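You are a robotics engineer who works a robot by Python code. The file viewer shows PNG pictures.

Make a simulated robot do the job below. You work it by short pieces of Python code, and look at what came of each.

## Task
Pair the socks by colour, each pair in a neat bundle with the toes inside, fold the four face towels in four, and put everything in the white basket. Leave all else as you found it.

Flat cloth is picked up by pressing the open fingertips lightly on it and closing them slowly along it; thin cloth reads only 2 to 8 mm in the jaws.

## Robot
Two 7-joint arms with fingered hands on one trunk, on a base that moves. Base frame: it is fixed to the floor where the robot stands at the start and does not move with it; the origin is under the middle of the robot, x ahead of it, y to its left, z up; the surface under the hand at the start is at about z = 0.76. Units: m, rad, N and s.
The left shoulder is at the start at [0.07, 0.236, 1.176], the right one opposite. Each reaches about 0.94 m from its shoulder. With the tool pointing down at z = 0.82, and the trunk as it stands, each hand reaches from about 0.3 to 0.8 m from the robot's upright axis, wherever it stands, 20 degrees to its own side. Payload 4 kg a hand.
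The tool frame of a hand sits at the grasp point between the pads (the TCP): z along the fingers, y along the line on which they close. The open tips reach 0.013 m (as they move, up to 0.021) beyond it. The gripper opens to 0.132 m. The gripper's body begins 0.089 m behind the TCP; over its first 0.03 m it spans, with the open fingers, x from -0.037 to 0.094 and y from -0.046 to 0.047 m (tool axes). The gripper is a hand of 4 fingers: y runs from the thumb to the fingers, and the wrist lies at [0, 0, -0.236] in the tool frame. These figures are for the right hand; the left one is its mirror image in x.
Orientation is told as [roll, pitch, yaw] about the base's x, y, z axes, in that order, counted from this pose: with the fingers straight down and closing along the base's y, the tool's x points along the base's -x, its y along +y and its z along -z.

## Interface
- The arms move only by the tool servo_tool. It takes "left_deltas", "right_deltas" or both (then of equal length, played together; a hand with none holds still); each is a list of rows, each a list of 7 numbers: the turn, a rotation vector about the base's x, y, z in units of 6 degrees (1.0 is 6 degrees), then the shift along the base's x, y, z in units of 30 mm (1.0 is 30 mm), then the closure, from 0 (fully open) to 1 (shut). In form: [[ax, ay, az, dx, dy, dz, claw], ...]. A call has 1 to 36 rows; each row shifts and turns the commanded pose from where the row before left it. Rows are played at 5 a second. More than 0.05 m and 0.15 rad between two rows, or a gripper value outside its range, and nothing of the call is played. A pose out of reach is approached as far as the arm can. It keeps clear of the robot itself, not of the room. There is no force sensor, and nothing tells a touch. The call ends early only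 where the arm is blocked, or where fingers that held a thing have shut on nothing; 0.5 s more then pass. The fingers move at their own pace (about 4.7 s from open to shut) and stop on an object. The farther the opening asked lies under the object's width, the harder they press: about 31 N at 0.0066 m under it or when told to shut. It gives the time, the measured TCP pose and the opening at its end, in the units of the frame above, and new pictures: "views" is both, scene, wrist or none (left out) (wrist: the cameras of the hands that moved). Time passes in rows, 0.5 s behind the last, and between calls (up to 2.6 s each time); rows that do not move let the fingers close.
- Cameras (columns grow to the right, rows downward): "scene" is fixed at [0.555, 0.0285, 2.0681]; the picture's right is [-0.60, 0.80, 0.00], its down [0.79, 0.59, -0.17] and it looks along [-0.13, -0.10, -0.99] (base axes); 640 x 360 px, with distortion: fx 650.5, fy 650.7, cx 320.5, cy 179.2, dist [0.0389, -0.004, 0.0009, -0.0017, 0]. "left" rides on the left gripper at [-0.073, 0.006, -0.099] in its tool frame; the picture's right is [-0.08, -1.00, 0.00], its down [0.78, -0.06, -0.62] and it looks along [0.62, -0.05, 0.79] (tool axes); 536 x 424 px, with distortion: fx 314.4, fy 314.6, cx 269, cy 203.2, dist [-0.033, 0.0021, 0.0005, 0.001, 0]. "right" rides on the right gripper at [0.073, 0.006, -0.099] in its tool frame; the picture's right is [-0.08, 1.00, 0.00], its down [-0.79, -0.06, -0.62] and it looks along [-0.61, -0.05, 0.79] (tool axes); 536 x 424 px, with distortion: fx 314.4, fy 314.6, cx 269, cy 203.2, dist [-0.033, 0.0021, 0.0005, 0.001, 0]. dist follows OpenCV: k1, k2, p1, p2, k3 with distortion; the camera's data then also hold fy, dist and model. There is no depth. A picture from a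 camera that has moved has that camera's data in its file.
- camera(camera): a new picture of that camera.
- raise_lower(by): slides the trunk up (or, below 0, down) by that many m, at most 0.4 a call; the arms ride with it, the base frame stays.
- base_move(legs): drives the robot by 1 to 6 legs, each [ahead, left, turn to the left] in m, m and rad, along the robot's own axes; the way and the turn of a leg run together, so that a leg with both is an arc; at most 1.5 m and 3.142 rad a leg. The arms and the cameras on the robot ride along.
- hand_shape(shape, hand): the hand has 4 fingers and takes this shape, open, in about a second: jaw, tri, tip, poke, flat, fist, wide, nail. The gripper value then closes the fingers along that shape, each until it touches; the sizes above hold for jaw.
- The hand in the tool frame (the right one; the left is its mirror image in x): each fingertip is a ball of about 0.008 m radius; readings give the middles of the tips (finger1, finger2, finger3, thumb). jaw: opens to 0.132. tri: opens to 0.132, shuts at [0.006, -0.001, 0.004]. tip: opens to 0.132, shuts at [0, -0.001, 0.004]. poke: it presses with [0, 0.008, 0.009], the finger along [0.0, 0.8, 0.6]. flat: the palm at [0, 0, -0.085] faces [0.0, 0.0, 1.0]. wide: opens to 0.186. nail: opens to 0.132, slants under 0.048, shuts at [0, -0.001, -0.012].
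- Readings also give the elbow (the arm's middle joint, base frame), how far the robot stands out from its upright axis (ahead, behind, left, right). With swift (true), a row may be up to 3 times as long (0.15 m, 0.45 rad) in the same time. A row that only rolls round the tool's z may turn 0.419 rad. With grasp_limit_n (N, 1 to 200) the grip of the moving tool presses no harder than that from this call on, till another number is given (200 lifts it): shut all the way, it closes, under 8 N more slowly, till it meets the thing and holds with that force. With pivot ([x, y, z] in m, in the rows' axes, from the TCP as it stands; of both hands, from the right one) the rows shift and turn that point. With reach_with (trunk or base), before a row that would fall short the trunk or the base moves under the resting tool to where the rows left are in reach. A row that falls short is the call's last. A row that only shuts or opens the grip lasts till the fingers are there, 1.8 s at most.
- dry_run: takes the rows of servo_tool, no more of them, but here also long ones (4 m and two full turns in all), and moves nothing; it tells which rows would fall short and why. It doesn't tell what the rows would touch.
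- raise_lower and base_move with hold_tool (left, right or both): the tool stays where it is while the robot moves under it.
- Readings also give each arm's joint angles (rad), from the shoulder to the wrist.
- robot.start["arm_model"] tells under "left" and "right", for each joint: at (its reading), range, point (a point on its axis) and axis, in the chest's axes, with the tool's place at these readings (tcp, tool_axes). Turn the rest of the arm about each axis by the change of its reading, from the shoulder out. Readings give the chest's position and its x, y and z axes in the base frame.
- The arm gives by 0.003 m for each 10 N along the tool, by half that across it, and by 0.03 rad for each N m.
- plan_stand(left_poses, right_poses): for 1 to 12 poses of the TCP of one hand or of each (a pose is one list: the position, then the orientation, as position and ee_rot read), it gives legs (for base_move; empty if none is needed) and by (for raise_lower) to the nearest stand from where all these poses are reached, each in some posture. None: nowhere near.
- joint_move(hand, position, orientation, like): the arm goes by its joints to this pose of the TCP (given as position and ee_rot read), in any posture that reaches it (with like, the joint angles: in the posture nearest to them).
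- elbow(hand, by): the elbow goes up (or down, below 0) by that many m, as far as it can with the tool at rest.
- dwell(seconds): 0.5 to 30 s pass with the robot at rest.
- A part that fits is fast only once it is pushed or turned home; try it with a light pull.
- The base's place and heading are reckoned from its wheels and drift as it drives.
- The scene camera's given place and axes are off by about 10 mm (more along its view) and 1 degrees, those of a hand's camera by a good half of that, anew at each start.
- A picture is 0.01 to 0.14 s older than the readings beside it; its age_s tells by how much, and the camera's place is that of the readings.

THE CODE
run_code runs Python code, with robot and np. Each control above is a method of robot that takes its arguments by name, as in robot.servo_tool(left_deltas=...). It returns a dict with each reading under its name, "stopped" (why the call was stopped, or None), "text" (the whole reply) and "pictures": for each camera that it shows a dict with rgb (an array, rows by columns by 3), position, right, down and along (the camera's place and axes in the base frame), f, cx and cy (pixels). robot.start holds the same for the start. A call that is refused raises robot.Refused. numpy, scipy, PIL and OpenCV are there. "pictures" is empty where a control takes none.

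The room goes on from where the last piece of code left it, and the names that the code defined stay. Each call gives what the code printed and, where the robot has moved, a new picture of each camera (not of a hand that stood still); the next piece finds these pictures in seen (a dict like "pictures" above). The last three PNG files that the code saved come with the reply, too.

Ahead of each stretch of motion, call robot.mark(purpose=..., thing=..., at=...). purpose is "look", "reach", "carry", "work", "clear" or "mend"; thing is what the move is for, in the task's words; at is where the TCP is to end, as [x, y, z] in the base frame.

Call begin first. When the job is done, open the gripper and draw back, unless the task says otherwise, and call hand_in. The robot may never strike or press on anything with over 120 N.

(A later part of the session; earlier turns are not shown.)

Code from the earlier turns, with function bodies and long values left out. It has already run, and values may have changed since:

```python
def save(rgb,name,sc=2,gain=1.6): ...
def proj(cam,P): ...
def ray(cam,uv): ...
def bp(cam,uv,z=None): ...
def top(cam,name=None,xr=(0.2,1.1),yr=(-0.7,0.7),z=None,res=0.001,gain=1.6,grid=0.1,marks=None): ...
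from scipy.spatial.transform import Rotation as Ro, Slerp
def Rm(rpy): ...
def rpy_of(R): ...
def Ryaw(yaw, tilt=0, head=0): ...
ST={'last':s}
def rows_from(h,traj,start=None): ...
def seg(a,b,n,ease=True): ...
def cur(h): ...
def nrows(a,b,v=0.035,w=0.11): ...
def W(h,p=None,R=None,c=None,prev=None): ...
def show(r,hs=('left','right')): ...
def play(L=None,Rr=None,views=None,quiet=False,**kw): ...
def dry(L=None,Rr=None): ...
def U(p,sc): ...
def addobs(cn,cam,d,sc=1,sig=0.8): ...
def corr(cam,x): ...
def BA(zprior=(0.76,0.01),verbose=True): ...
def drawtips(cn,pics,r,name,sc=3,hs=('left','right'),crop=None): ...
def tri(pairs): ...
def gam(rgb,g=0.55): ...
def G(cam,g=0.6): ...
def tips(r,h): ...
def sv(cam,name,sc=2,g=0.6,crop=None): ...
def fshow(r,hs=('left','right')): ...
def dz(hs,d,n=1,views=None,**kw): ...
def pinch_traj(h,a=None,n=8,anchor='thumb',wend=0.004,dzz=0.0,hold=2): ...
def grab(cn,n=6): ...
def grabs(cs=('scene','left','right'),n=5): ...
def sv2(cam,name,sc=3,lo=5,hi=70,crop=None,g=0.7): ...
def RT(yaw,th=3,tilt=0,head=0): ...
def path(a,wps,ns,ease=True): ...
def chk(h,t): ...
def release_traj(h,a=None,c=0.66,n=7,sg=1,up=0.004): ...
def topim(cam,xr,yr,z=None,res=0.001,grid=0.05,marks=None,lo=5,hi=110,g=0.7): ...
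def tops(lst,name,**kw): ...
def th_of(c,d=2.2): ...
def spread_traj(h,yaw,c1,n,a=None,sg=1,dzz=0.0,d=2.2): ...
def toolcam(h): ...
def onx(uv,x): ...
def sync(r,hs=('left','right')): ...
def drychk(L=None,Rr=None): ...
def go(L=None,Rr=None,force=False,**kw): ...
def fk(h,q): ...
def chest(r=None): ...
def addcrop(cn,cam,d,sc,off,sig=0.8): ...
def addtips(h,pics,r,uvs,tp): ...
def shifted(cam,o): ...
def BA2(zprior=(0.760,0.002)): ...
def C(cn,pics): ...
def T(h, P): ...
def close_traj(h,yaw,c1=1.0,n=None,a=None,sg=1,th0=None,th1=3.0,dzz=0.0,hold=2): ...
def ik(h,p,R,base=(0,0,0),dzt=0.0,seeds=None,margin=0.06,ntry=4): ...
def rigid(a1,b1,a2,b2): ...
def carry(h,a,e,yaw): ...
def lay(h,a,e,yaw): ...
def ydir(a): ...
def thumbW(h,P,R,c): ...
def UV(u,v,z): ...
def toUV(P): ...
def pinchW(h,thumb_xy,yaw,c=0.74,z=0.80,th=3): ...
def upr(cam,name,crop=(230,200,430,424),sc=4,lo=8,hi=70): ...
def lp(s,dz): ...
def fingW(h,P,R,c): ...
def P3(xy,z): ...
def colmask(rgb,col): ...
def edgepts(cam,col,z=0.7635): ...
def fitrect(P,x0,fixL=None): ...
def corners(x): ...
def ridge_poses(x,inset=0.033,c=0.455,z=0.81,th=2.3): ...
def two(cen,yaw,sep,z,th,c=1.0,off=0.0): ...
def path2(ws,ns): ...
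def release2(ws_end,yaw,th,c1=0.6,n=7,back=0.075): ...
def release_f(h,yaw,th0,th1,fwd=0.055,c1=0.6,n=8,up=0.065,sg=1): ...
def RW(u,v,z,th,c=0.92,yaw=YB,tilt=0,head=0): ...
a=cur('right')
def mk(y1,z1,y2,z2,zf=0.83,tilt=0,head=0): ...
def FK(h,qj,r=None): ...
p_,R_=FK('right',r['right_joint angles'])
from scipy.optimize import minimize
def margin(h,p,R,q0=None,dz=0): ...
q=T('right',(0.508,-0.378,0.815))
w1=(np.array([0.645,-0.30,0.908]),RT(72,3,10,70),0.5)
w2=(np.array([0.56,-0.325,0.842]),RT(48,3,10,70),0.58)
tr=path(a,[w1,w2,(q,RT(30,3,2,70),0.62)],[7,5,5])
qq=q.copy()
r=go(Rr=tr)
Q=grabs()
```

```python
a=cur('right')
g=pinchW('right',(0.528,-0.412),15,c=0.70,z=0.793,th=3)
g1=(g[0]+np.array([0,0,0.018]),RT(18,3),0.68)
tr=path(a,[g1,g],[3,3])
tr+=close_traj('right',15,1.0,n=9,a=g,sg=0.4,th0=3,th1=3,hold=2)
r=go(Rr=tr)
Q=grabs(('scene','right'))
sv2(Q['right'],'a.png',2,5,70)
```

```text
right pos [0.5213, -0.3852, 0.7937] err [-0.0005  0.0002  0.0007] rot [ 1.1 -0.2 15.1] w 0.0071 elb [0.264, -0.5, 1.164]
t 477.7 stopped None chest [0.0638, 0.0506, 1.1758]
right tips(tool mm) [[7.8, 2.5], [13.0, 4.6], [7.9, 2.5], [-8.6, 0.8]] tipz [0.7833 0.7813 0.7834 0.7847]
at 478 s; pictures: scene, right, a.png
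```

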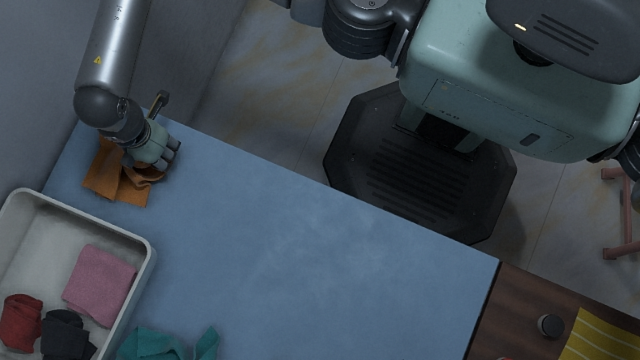

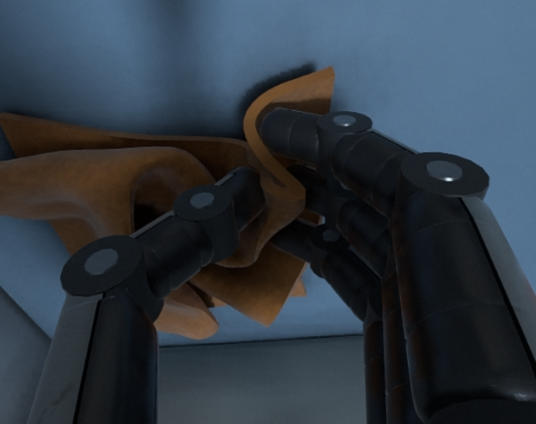

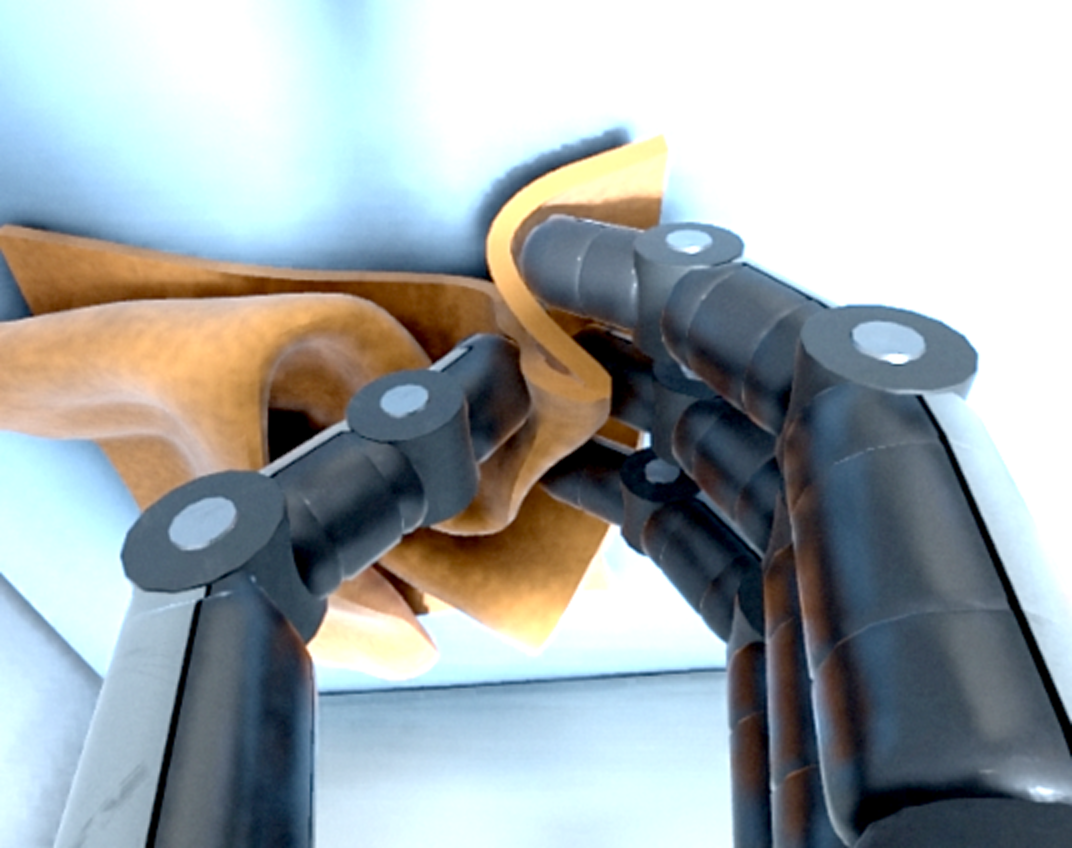

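```python
a=cur('right')
def hangp(zt,tl):
    return path(a,[RW(0.45,-0.43,0.825,3,1.0,yaw=0),RW(0.52,-0.32,0.915,2,1.0,yaw=-35,tilt=tl*0.5,head=40),RW(0.555,-0.255,zt,0,1.0,yaw=-62,tilt=tl,head=40)],[4,6,6])
for zt,tl in ((0.99,0),(0.99,10),(0.99,20),(0.97,10)):
    print(zt,tl,dry(Rr=hangp(zt,tl))['text'].split('\n')[0][:200])
```

```text
0.99 0 every row is in reach
0.99 10 every row is in reach
0.99 20 every row is in reach
0.97 10 every row is in reach
at 478 s; pictures: scene
```

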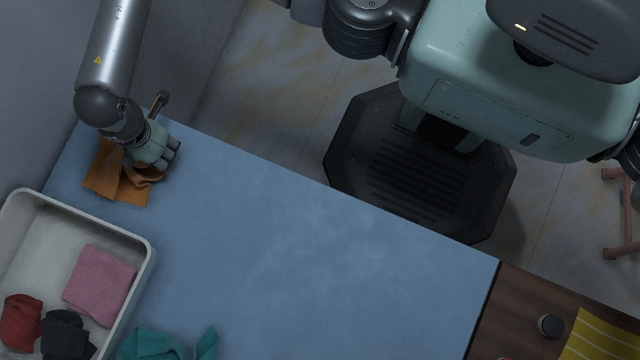

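```python
tr=path(a,[RW(0.45,-0.43,0.825,3,1.0,yaw=0),RW(0.52,-0.32,0.915,2,1.0,yaw=-35,tilt=5,head=90),RW(0.555,-0.245,0.985,0,1.0,yaw=-62,tilt=12,head=110)],[4,6,6])
robot.mark(purpose='work',thing='orange face towel',at=list(np.round(tr[-1][0],3)))
r=go(Rr=tr); print(r['right_joint angles'])
Q=grabs()
sv2(Q['right'],'a.png',2,5,80); sv2(Q['left'],'b.png',2,5,90); sv2(Q['scene'],'c.png',3,5,130,crop=(60,100,400,360))
```

```text
right pos [0.5969, -0.1034, 0.9843] err [ 0.0003 -0.0002  0.0013] rot [ -0.8  11.9 -62. ] w 0.0027 elb [0.4278, -0.373, 1.3058]
t 481.3 stopped None chest [0.0645, 0.0515, 1.1759]
right tips(tool mm) [[6.3, 3.3], [14.6, 5.9], [3.8, 3.5], [-6.4, 1.6]] tipz [0.9778 0.9703 0.9681 0.9749]
[2.25, 0.935, -2.122, 1.894, -1.339, 0.539, 2.243]
at 484 s; pictures: scene, right, a.png, b.png, c.png
```

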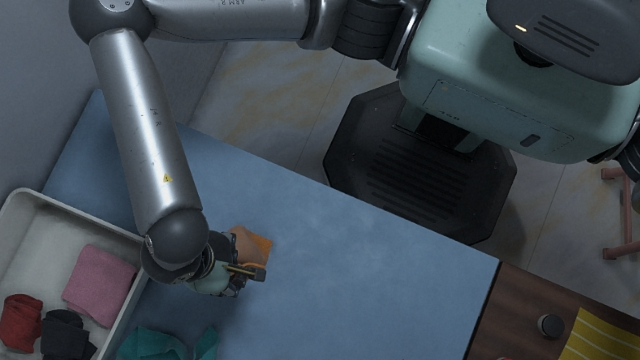

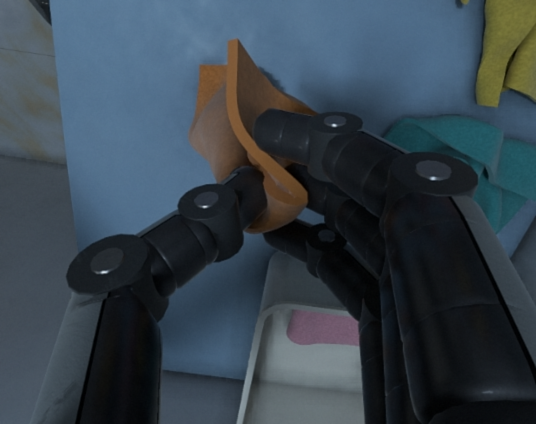

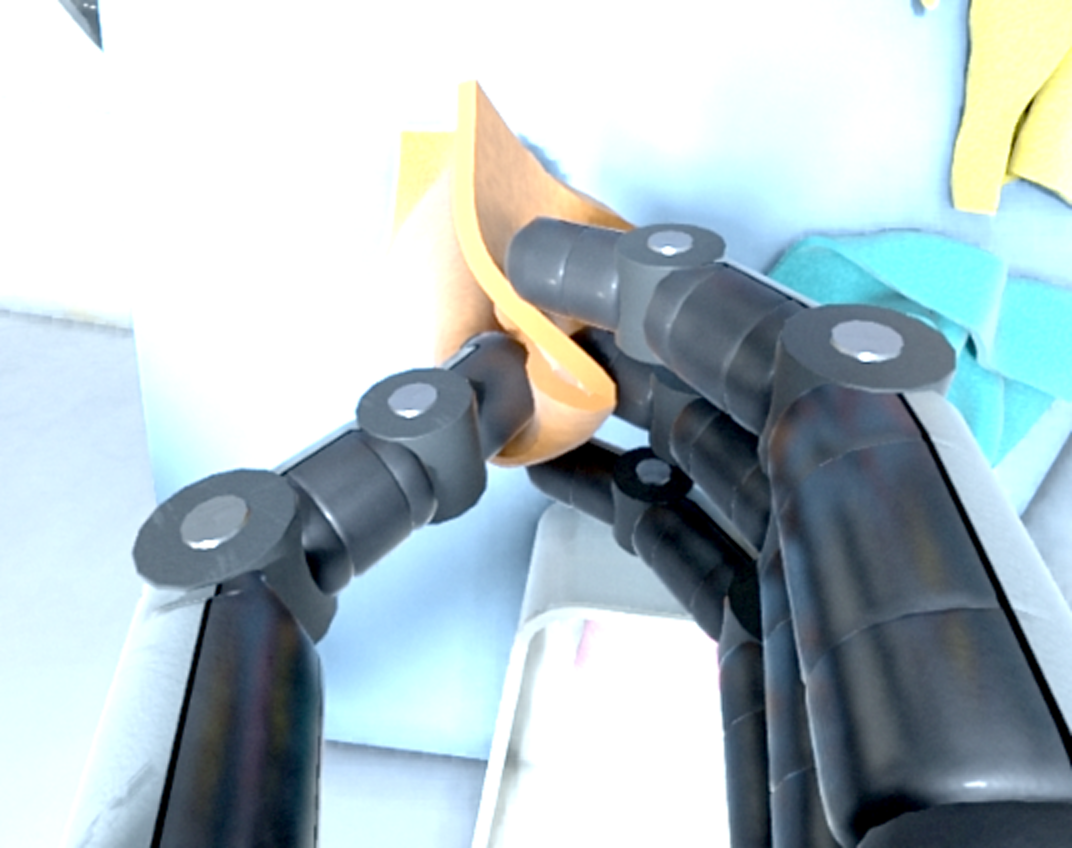

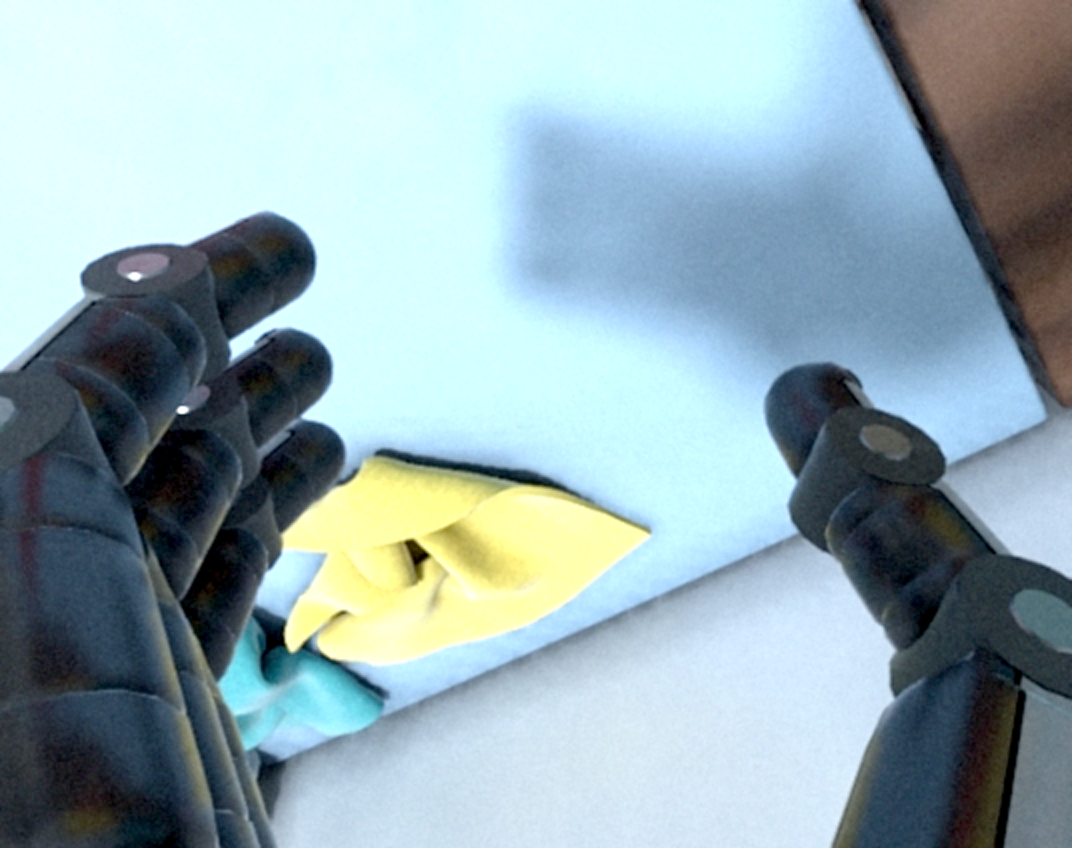

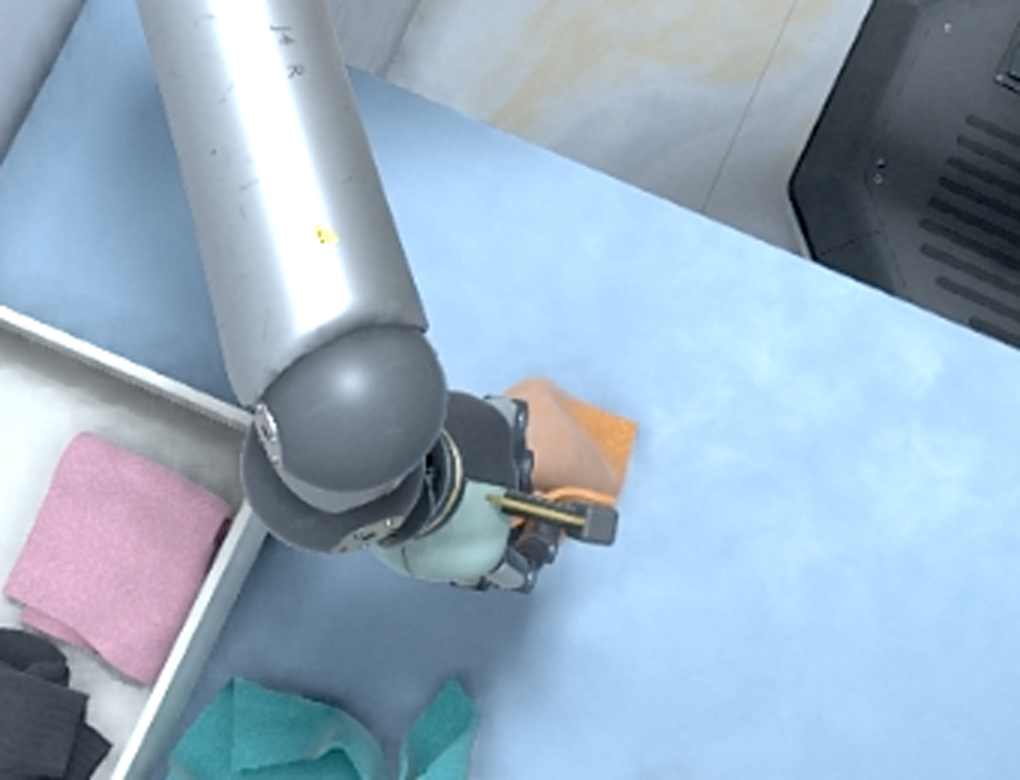

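```python
aL=cur('left')
tr=seg(aL,(np.array([0.53,0.27,0.86]),RT(100,2,22,-80),0.3),9)
robot.mark(purpose='look',thing='orange face towel',at=[0.53,0.27,0.86])
r=go(L=tr)
Q=grabs()
sv2(Q['left'],'b.png',2,5,90); upr(Q['left'],'a.png',crop=(170,200,370,424),sc=4,hi=80)
```

```text
left pos [0.5298, 0.269, 0.8613] err [-0.0002 -0.001   0.0013] rot [ 1.9 21.7 99.6] w 0.0928 elb [0.3, 0.552, 1.2461]
t 486.2 stopped None chest [0.0642, 0.052, 1.1763]
left tips(tool mm) [[53.8, 6.6], [53.6, 6.5], [53.9, 5.7], [-56.3, 3.1]] tipz [0.8404 0.8489 0.8582 0.8486]
at 486 s; pictures: scene, left, b.png, a.png
```

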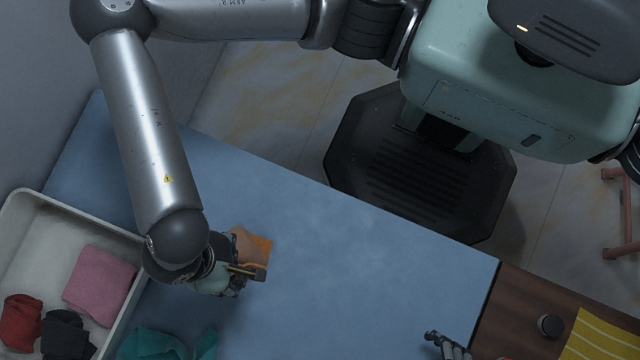

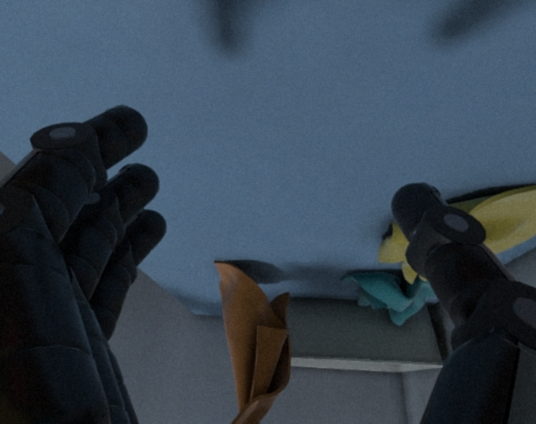

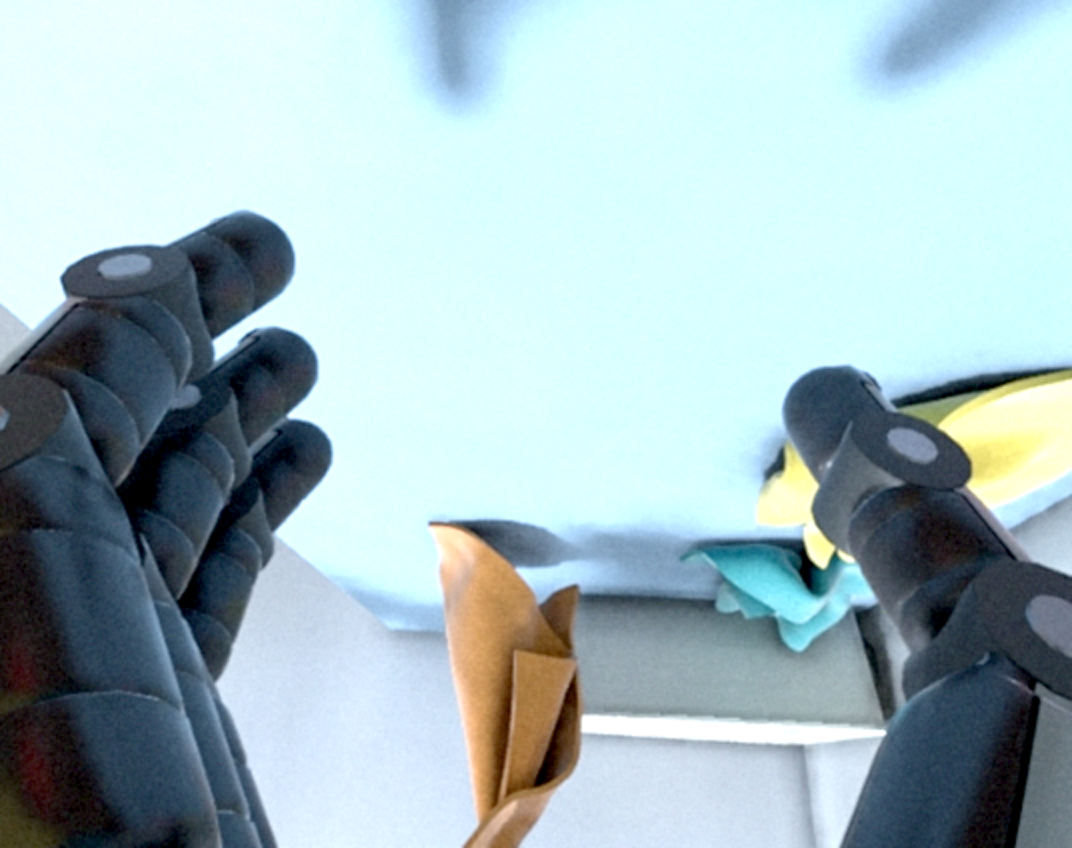

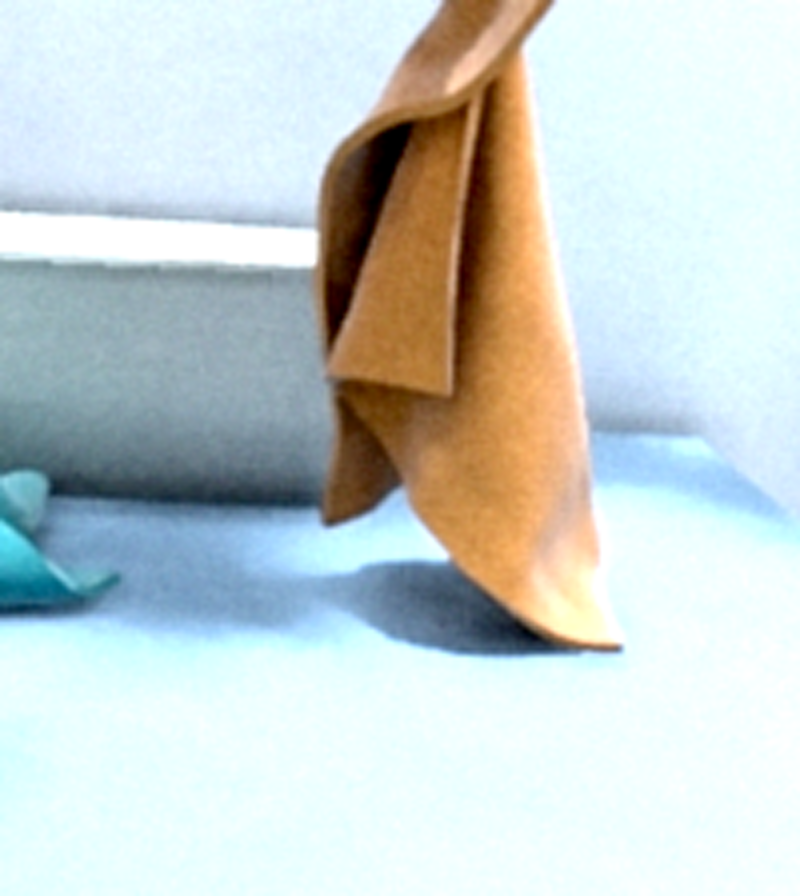

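```python
a=cur('right')
tr=path(a,[RW(0.556,-0.235,0.992,0,1.0,yaw=-15,tilt=12,head=110),RW(0.545,-0.195,0.982,0,1.0,yaw=35,tilt=12,head=110)],[7,7])
robot.mark(purpose='work',thing='orange face towel',at=list(np.round(UV(0.46,0.0,0.81),3)))
r=go(Rr=tr); print(r['right_joint angles'])
Q=grabs()
sv2(Q['right'],'b.png',2,5,80); upr(Q['left'],'a.png',crop=(150,200,350,424),sc=4,hi=80); sv2(Q['scene'],'c.png',3,5,130,crop=(60,100,400,360))
```

```text
right pos [0.5758, -0.0571, 0.9803] err [ 0.0006 -0.0002  0.0003] rot [ 9.4 -3.3 34.5] w 0.0024 elb [0.429, -0.3528, 1.3321]
t 490.1 stopped None chest [0.0641, 0.0523, 1.1755]
right tips(tool mm) [[4.5, 3.5], [14.6, 5.9], [3.4, 2.6], [-6.1, 1.2]] tipz [0.9683 0.9689 0.9716 0.9701]
[2.325, 0.853, -2.192, 2.04, -1.171, 0.487, 0.787]
at 491 s; pictures: scene, right, b.png, a.png, c.png
```

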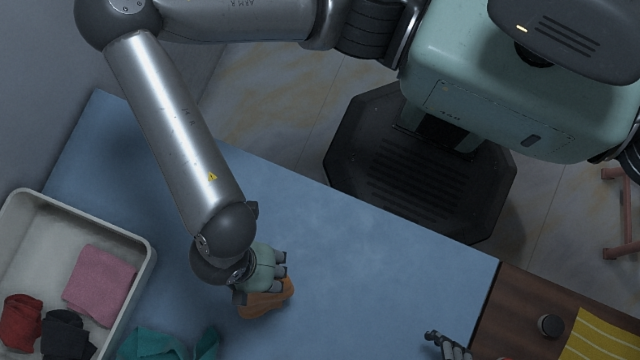

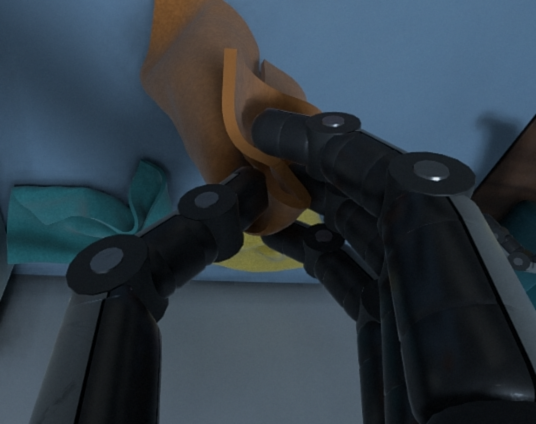

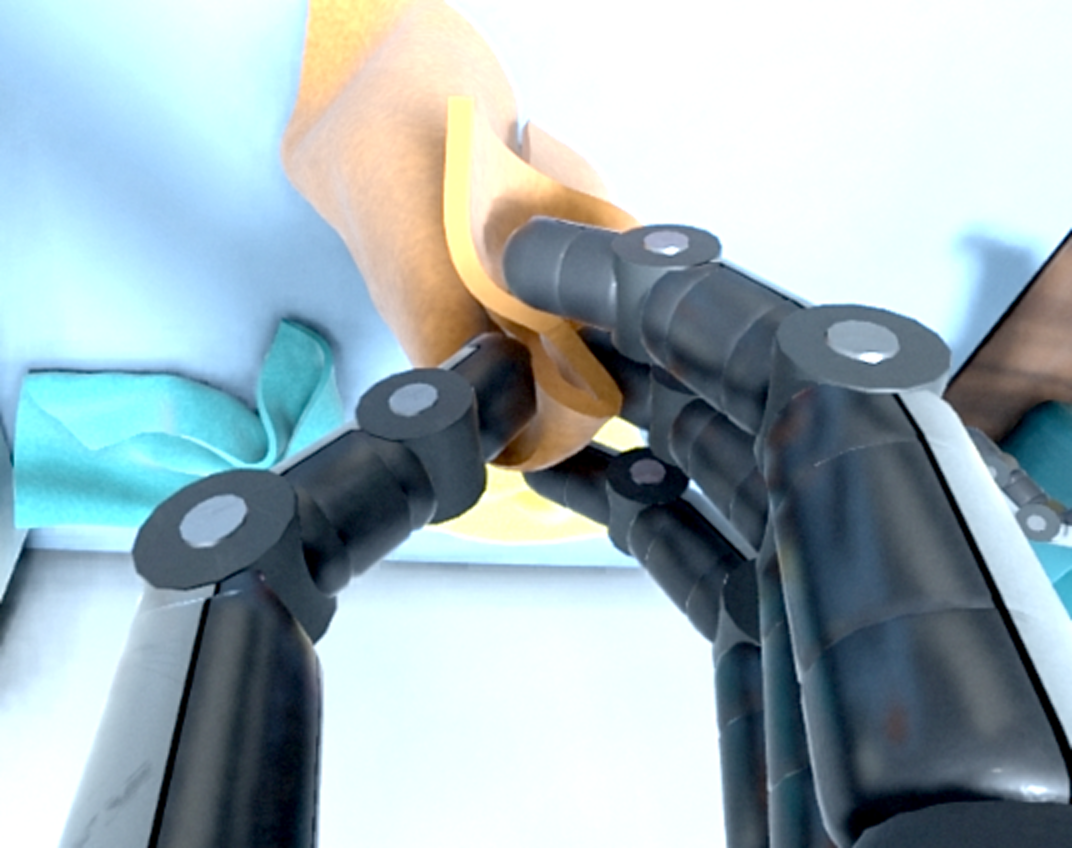

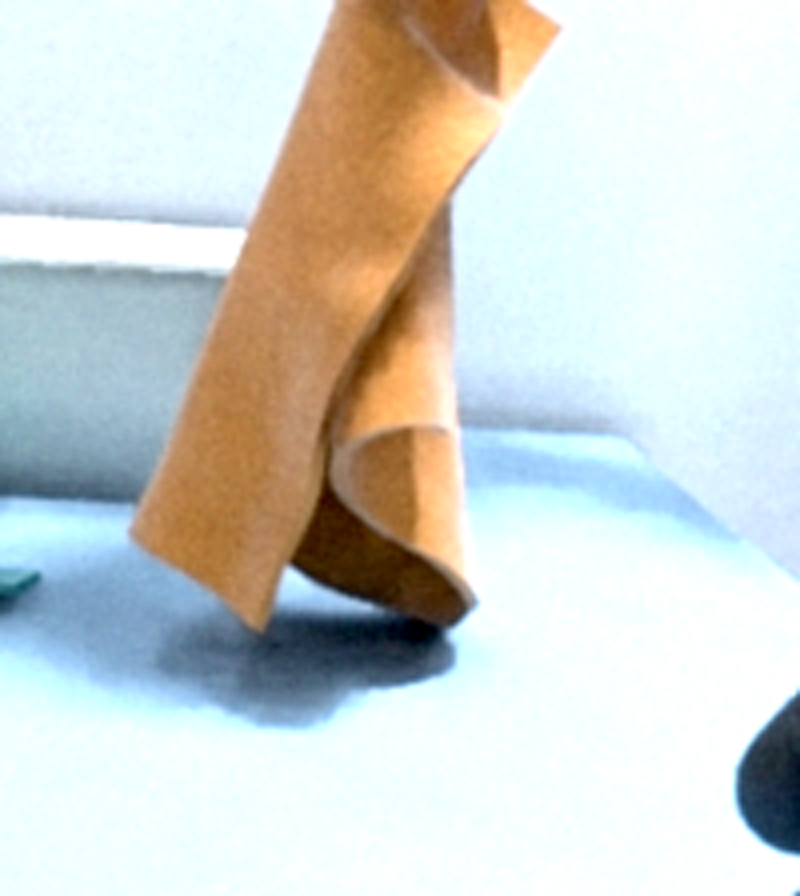

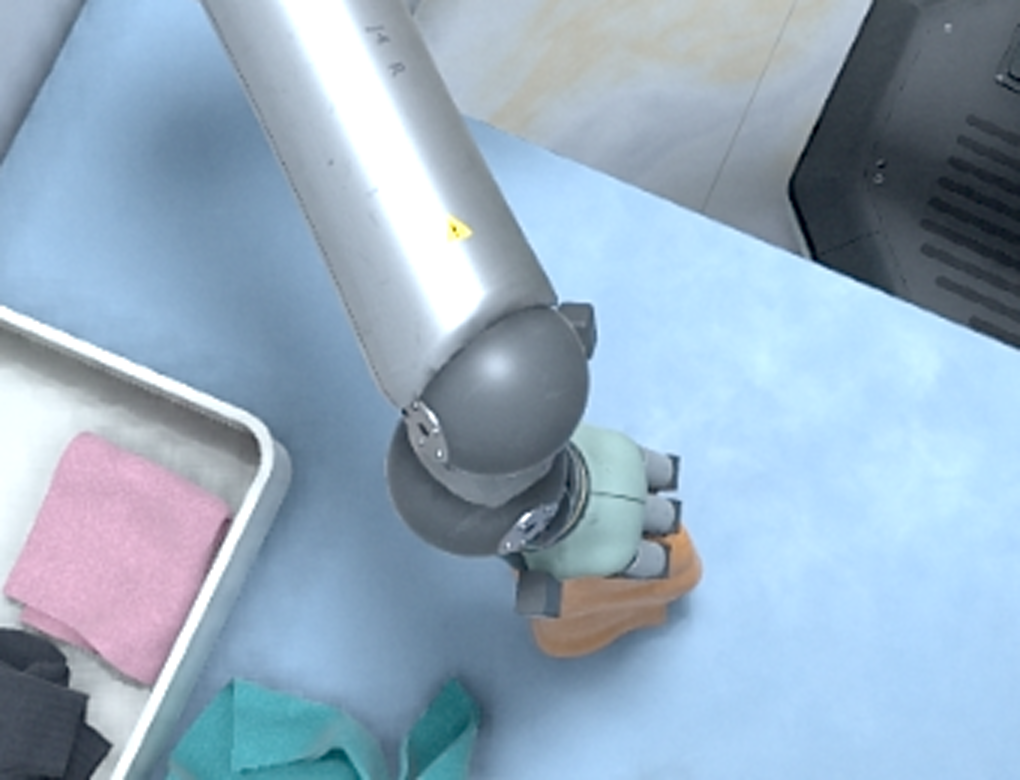

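```python
a=cur('right')
def rot_p(zt,tl):
    return path(a,[RW(0.55,-0.215,zt-0.01,0,1.0,yaw=110,tilt=tl,head=80),RW(0.55,-0.225,zt,0,1.0,yaw=190,tilt=tl,head=60)],[10,11])
for zt,tl in ((1.03,12),(1.03,20),(1.015,12)):
    t_=rot_p(zt,tl); ok=drychk(None,t_); print(zt,tl,ok)
    if ok: break
r=go(Rr=t_); print(r['right_joint angles'])
Q=grabs()
sv2(Q['right'],'b.png',2,5,80); upr(Q['left'],'a.png',crop=(150,200,350,424),sc=4,hi=80); sv2(Q['scene'],'c.png',3,5,130,crop=(60,100,400,360))
```

```text
1.03 12 True
right pos [0.5877, -0.0854, 1.0283] err [ 0.0006 -0.0005  0.0003] rot [ -11.4    7.4 -170.3] w 0.0024 elb [0.3869, -0.3919, 1.339]
t 496.0 stopped None chest [0.0639, 0.0521, 1.1751]
right tips(tool mm) [[4.5, 3.5], [14.6, 5.9], [3.4, 2.6], [-4.6, 0.4]] tipz [1.0189 1.0117 1.0141 1.0208]
[2.515, 0.97, -2.243, 2.105, -1.194, 0.463, -1.976]
at 499 s; pictures: scene, right, b.png, a.png, c.png
```

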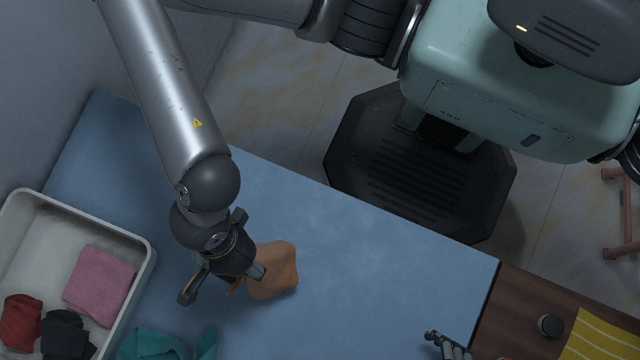

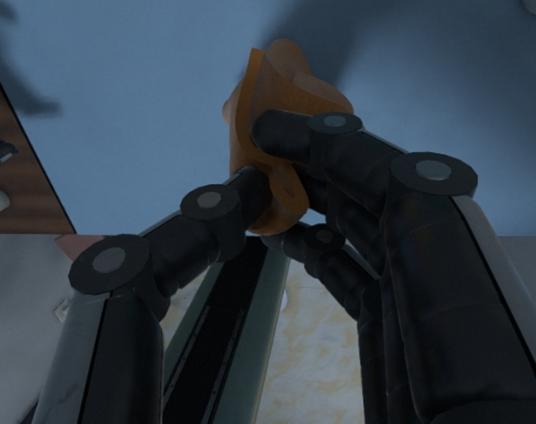

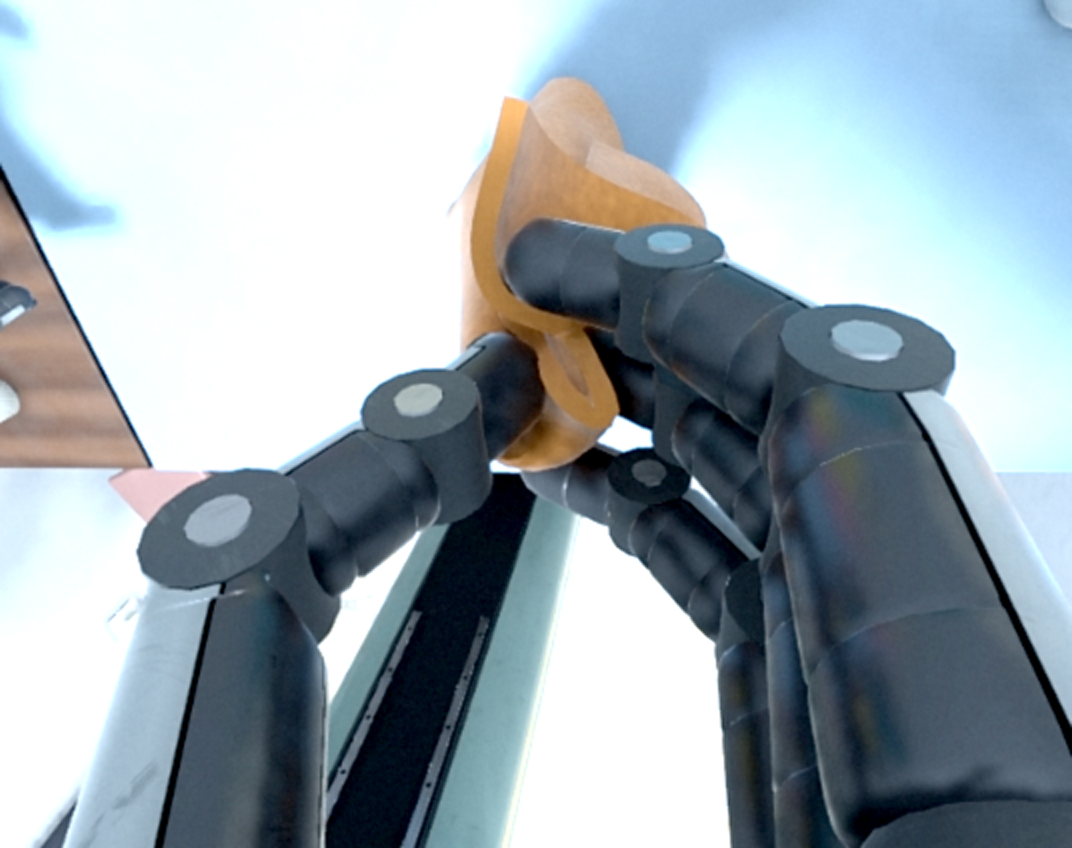

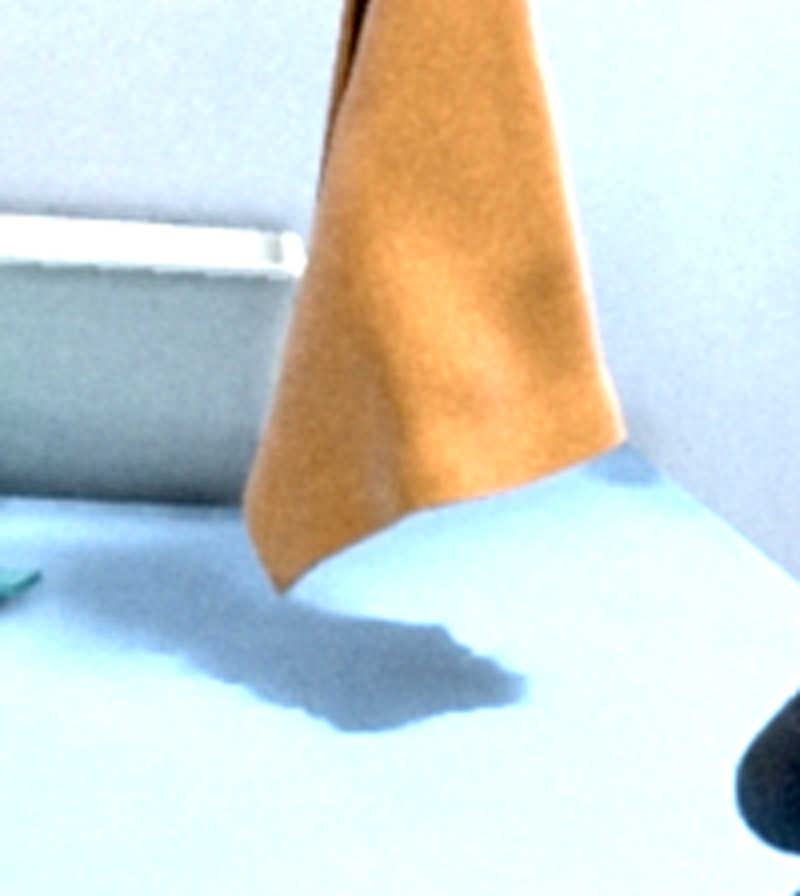

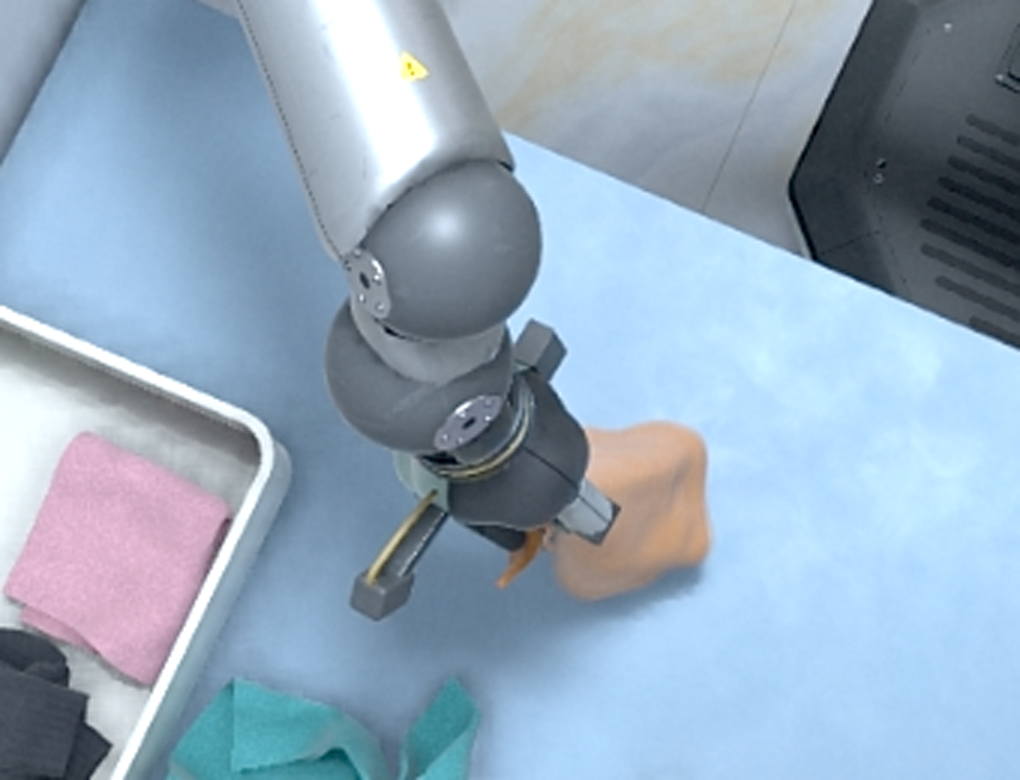

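```python
a=cur('right')
tr=path(a,[RW(0.548,-0.175,1.0,0,1.0,yaw=193,tilt=8,head=40),RW(0.54,-0.11,0.94,0,1.0,yaw=195,tilt=5,head=30),RW(0.53,-0.05,0.875,0,1.0,yaw=195),RW(0.522,-0.005,0.825,0,1.0,yaw=195)],[4,4,4,4])
r=go(Rr=tr); print(r['right_joint angles'])
Q=grabs()
sv2(Q['right'],'b.png',2,5,80); upr(Q['left'],'a.png',crop=(100,120,420,400),sc=3,hi=80); sv2(Q['scene'],'c.png',3,5,130,crop=(120,100,460,360))
```

```text
right pos [0.5092, 0.1221, 0.823] err [ 0.0007 -0.0004  0.    ] rot [  -2.4    0.  -165. ] w 0.0024 elb [0.515, -0.137, 1.2827]
t 503.2 stopped None chest [0.0642, 0.0535, 1.1761]
right tips(tool mm) [[4.5, 3.5], [14.6, 5.9], [3.4, 2.6], [-4.6, 0.4]] tipz [0.8113 0.8085 0.8123 0.8148]
[1.937, 0.236, -2.15, 1.936, -0.955, 0.162, -1.513]
at 503 s; pictures: scene, right, b.png, a.png, c.png
```

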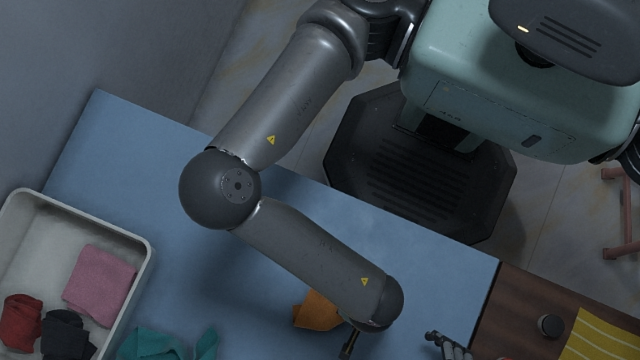

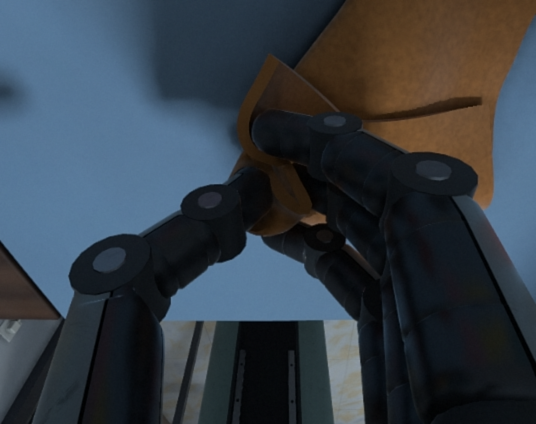

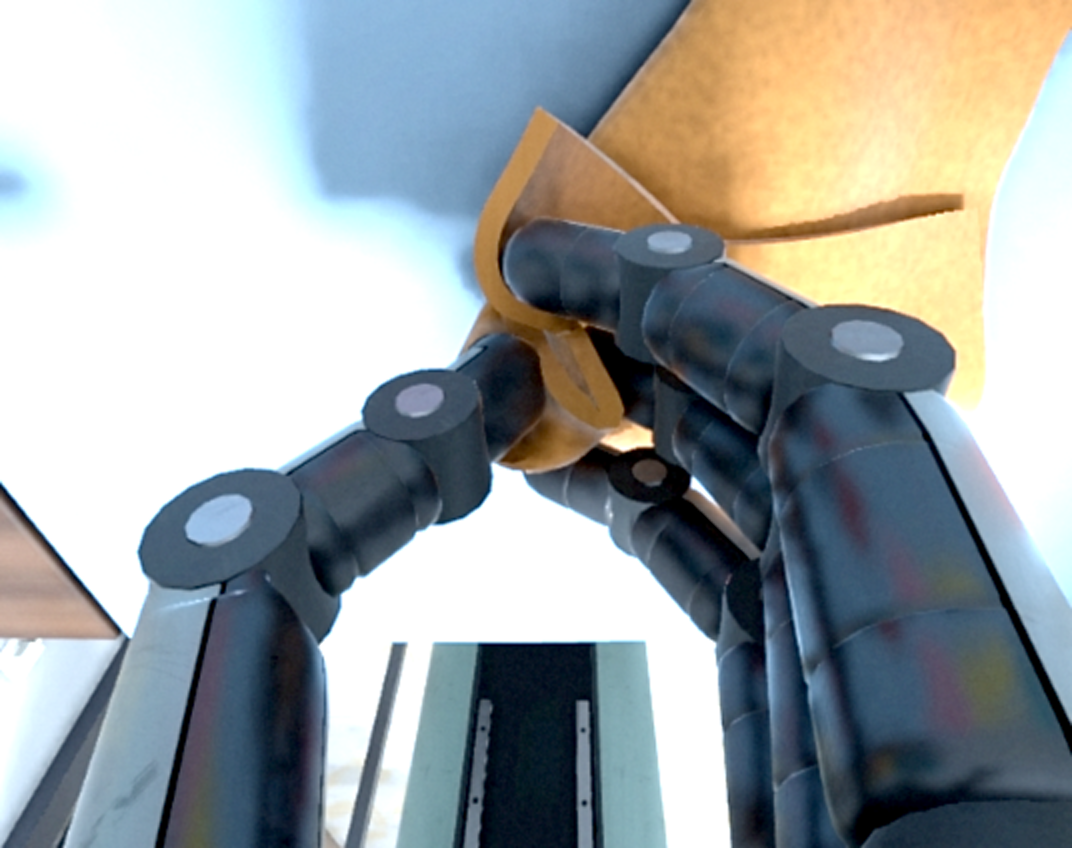

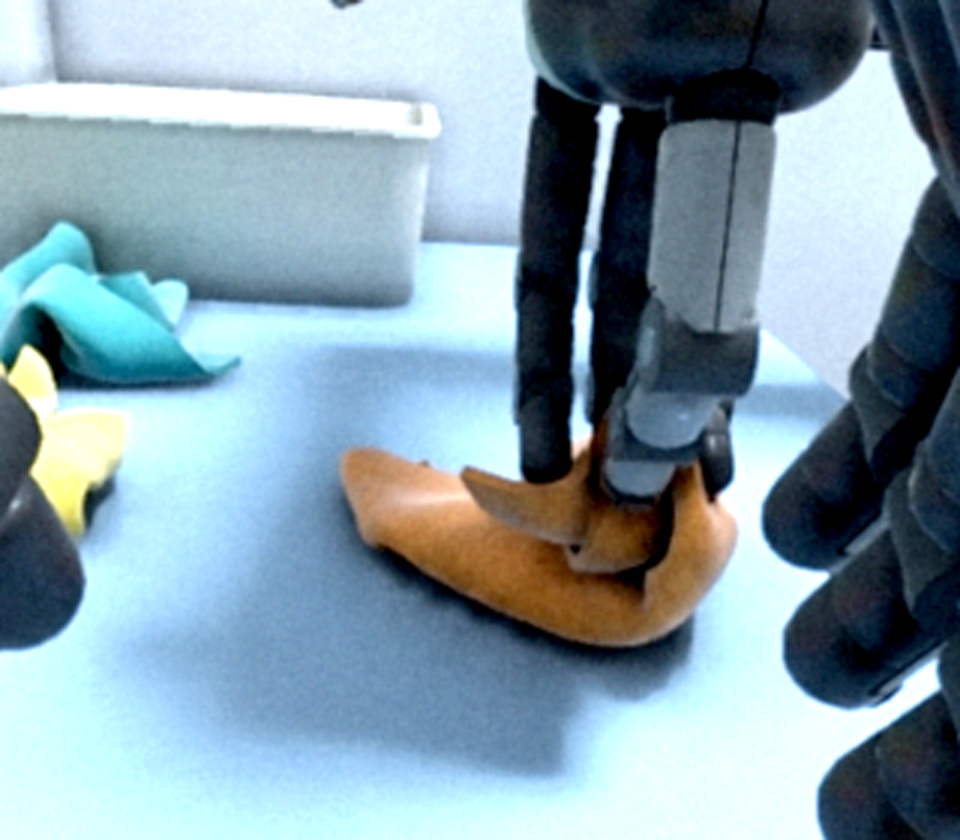

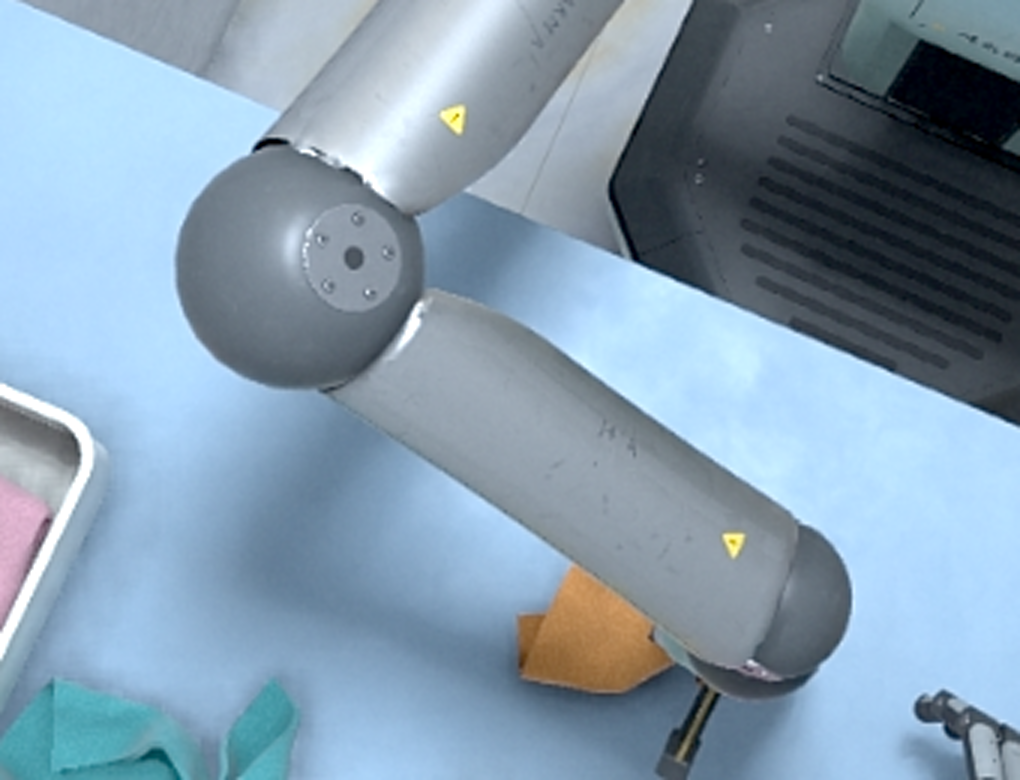

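```python
a=cur('right')
tr=seg(a,(a[0]+np.array([0,0.003,0.003]),a[1],0.55),8,ease=False)
tr+=path(tr[-1],[RW(0.525,-0.02,0.875,0,0.45,yaw=185),RW(0.53,-0.15,0.90,0,0.4,yaw=140),RW(0.53,-0.27,0.89,2,0.4,yaw=103)],[4,6,6])
robot.mark(purpose='clear',thing='orange face towel',at=list(np.round(tr[-1][0],3)))
r=go(Rr=tr)
Q=grabs()
sv2(Q['right'],'b.png',2,5,80); upr(Q['left'],'a.png',crop=(100,100,420,380),sc=3,hi=80)
tops((('scene',Q),),'c.png',xr=(0.36,0.72),yr=(-0.15,0.25),res=0.0005,z=0.768,hi=110)
```

```text
right pos [0.5786, -0.1329, 0.8888] err [0.0005 0.0004 0.0008] rot [  0.   -0.3 103.1] w 0.0779 elb [0.439, -0.3732, 1.2819]
t 511.6 stopped None chest [0.0642, 0.0521, 1.1747]
right tips(tool mm) [[46.3, 5.0], [47.6, 5.0], [46.3, 5.5], [-48.9, 4.5]] tipz [0.8757 0.8758 0.8754 0.8763]
at 512 s; pictures: scene, right, b.png, a.png, c.png
```

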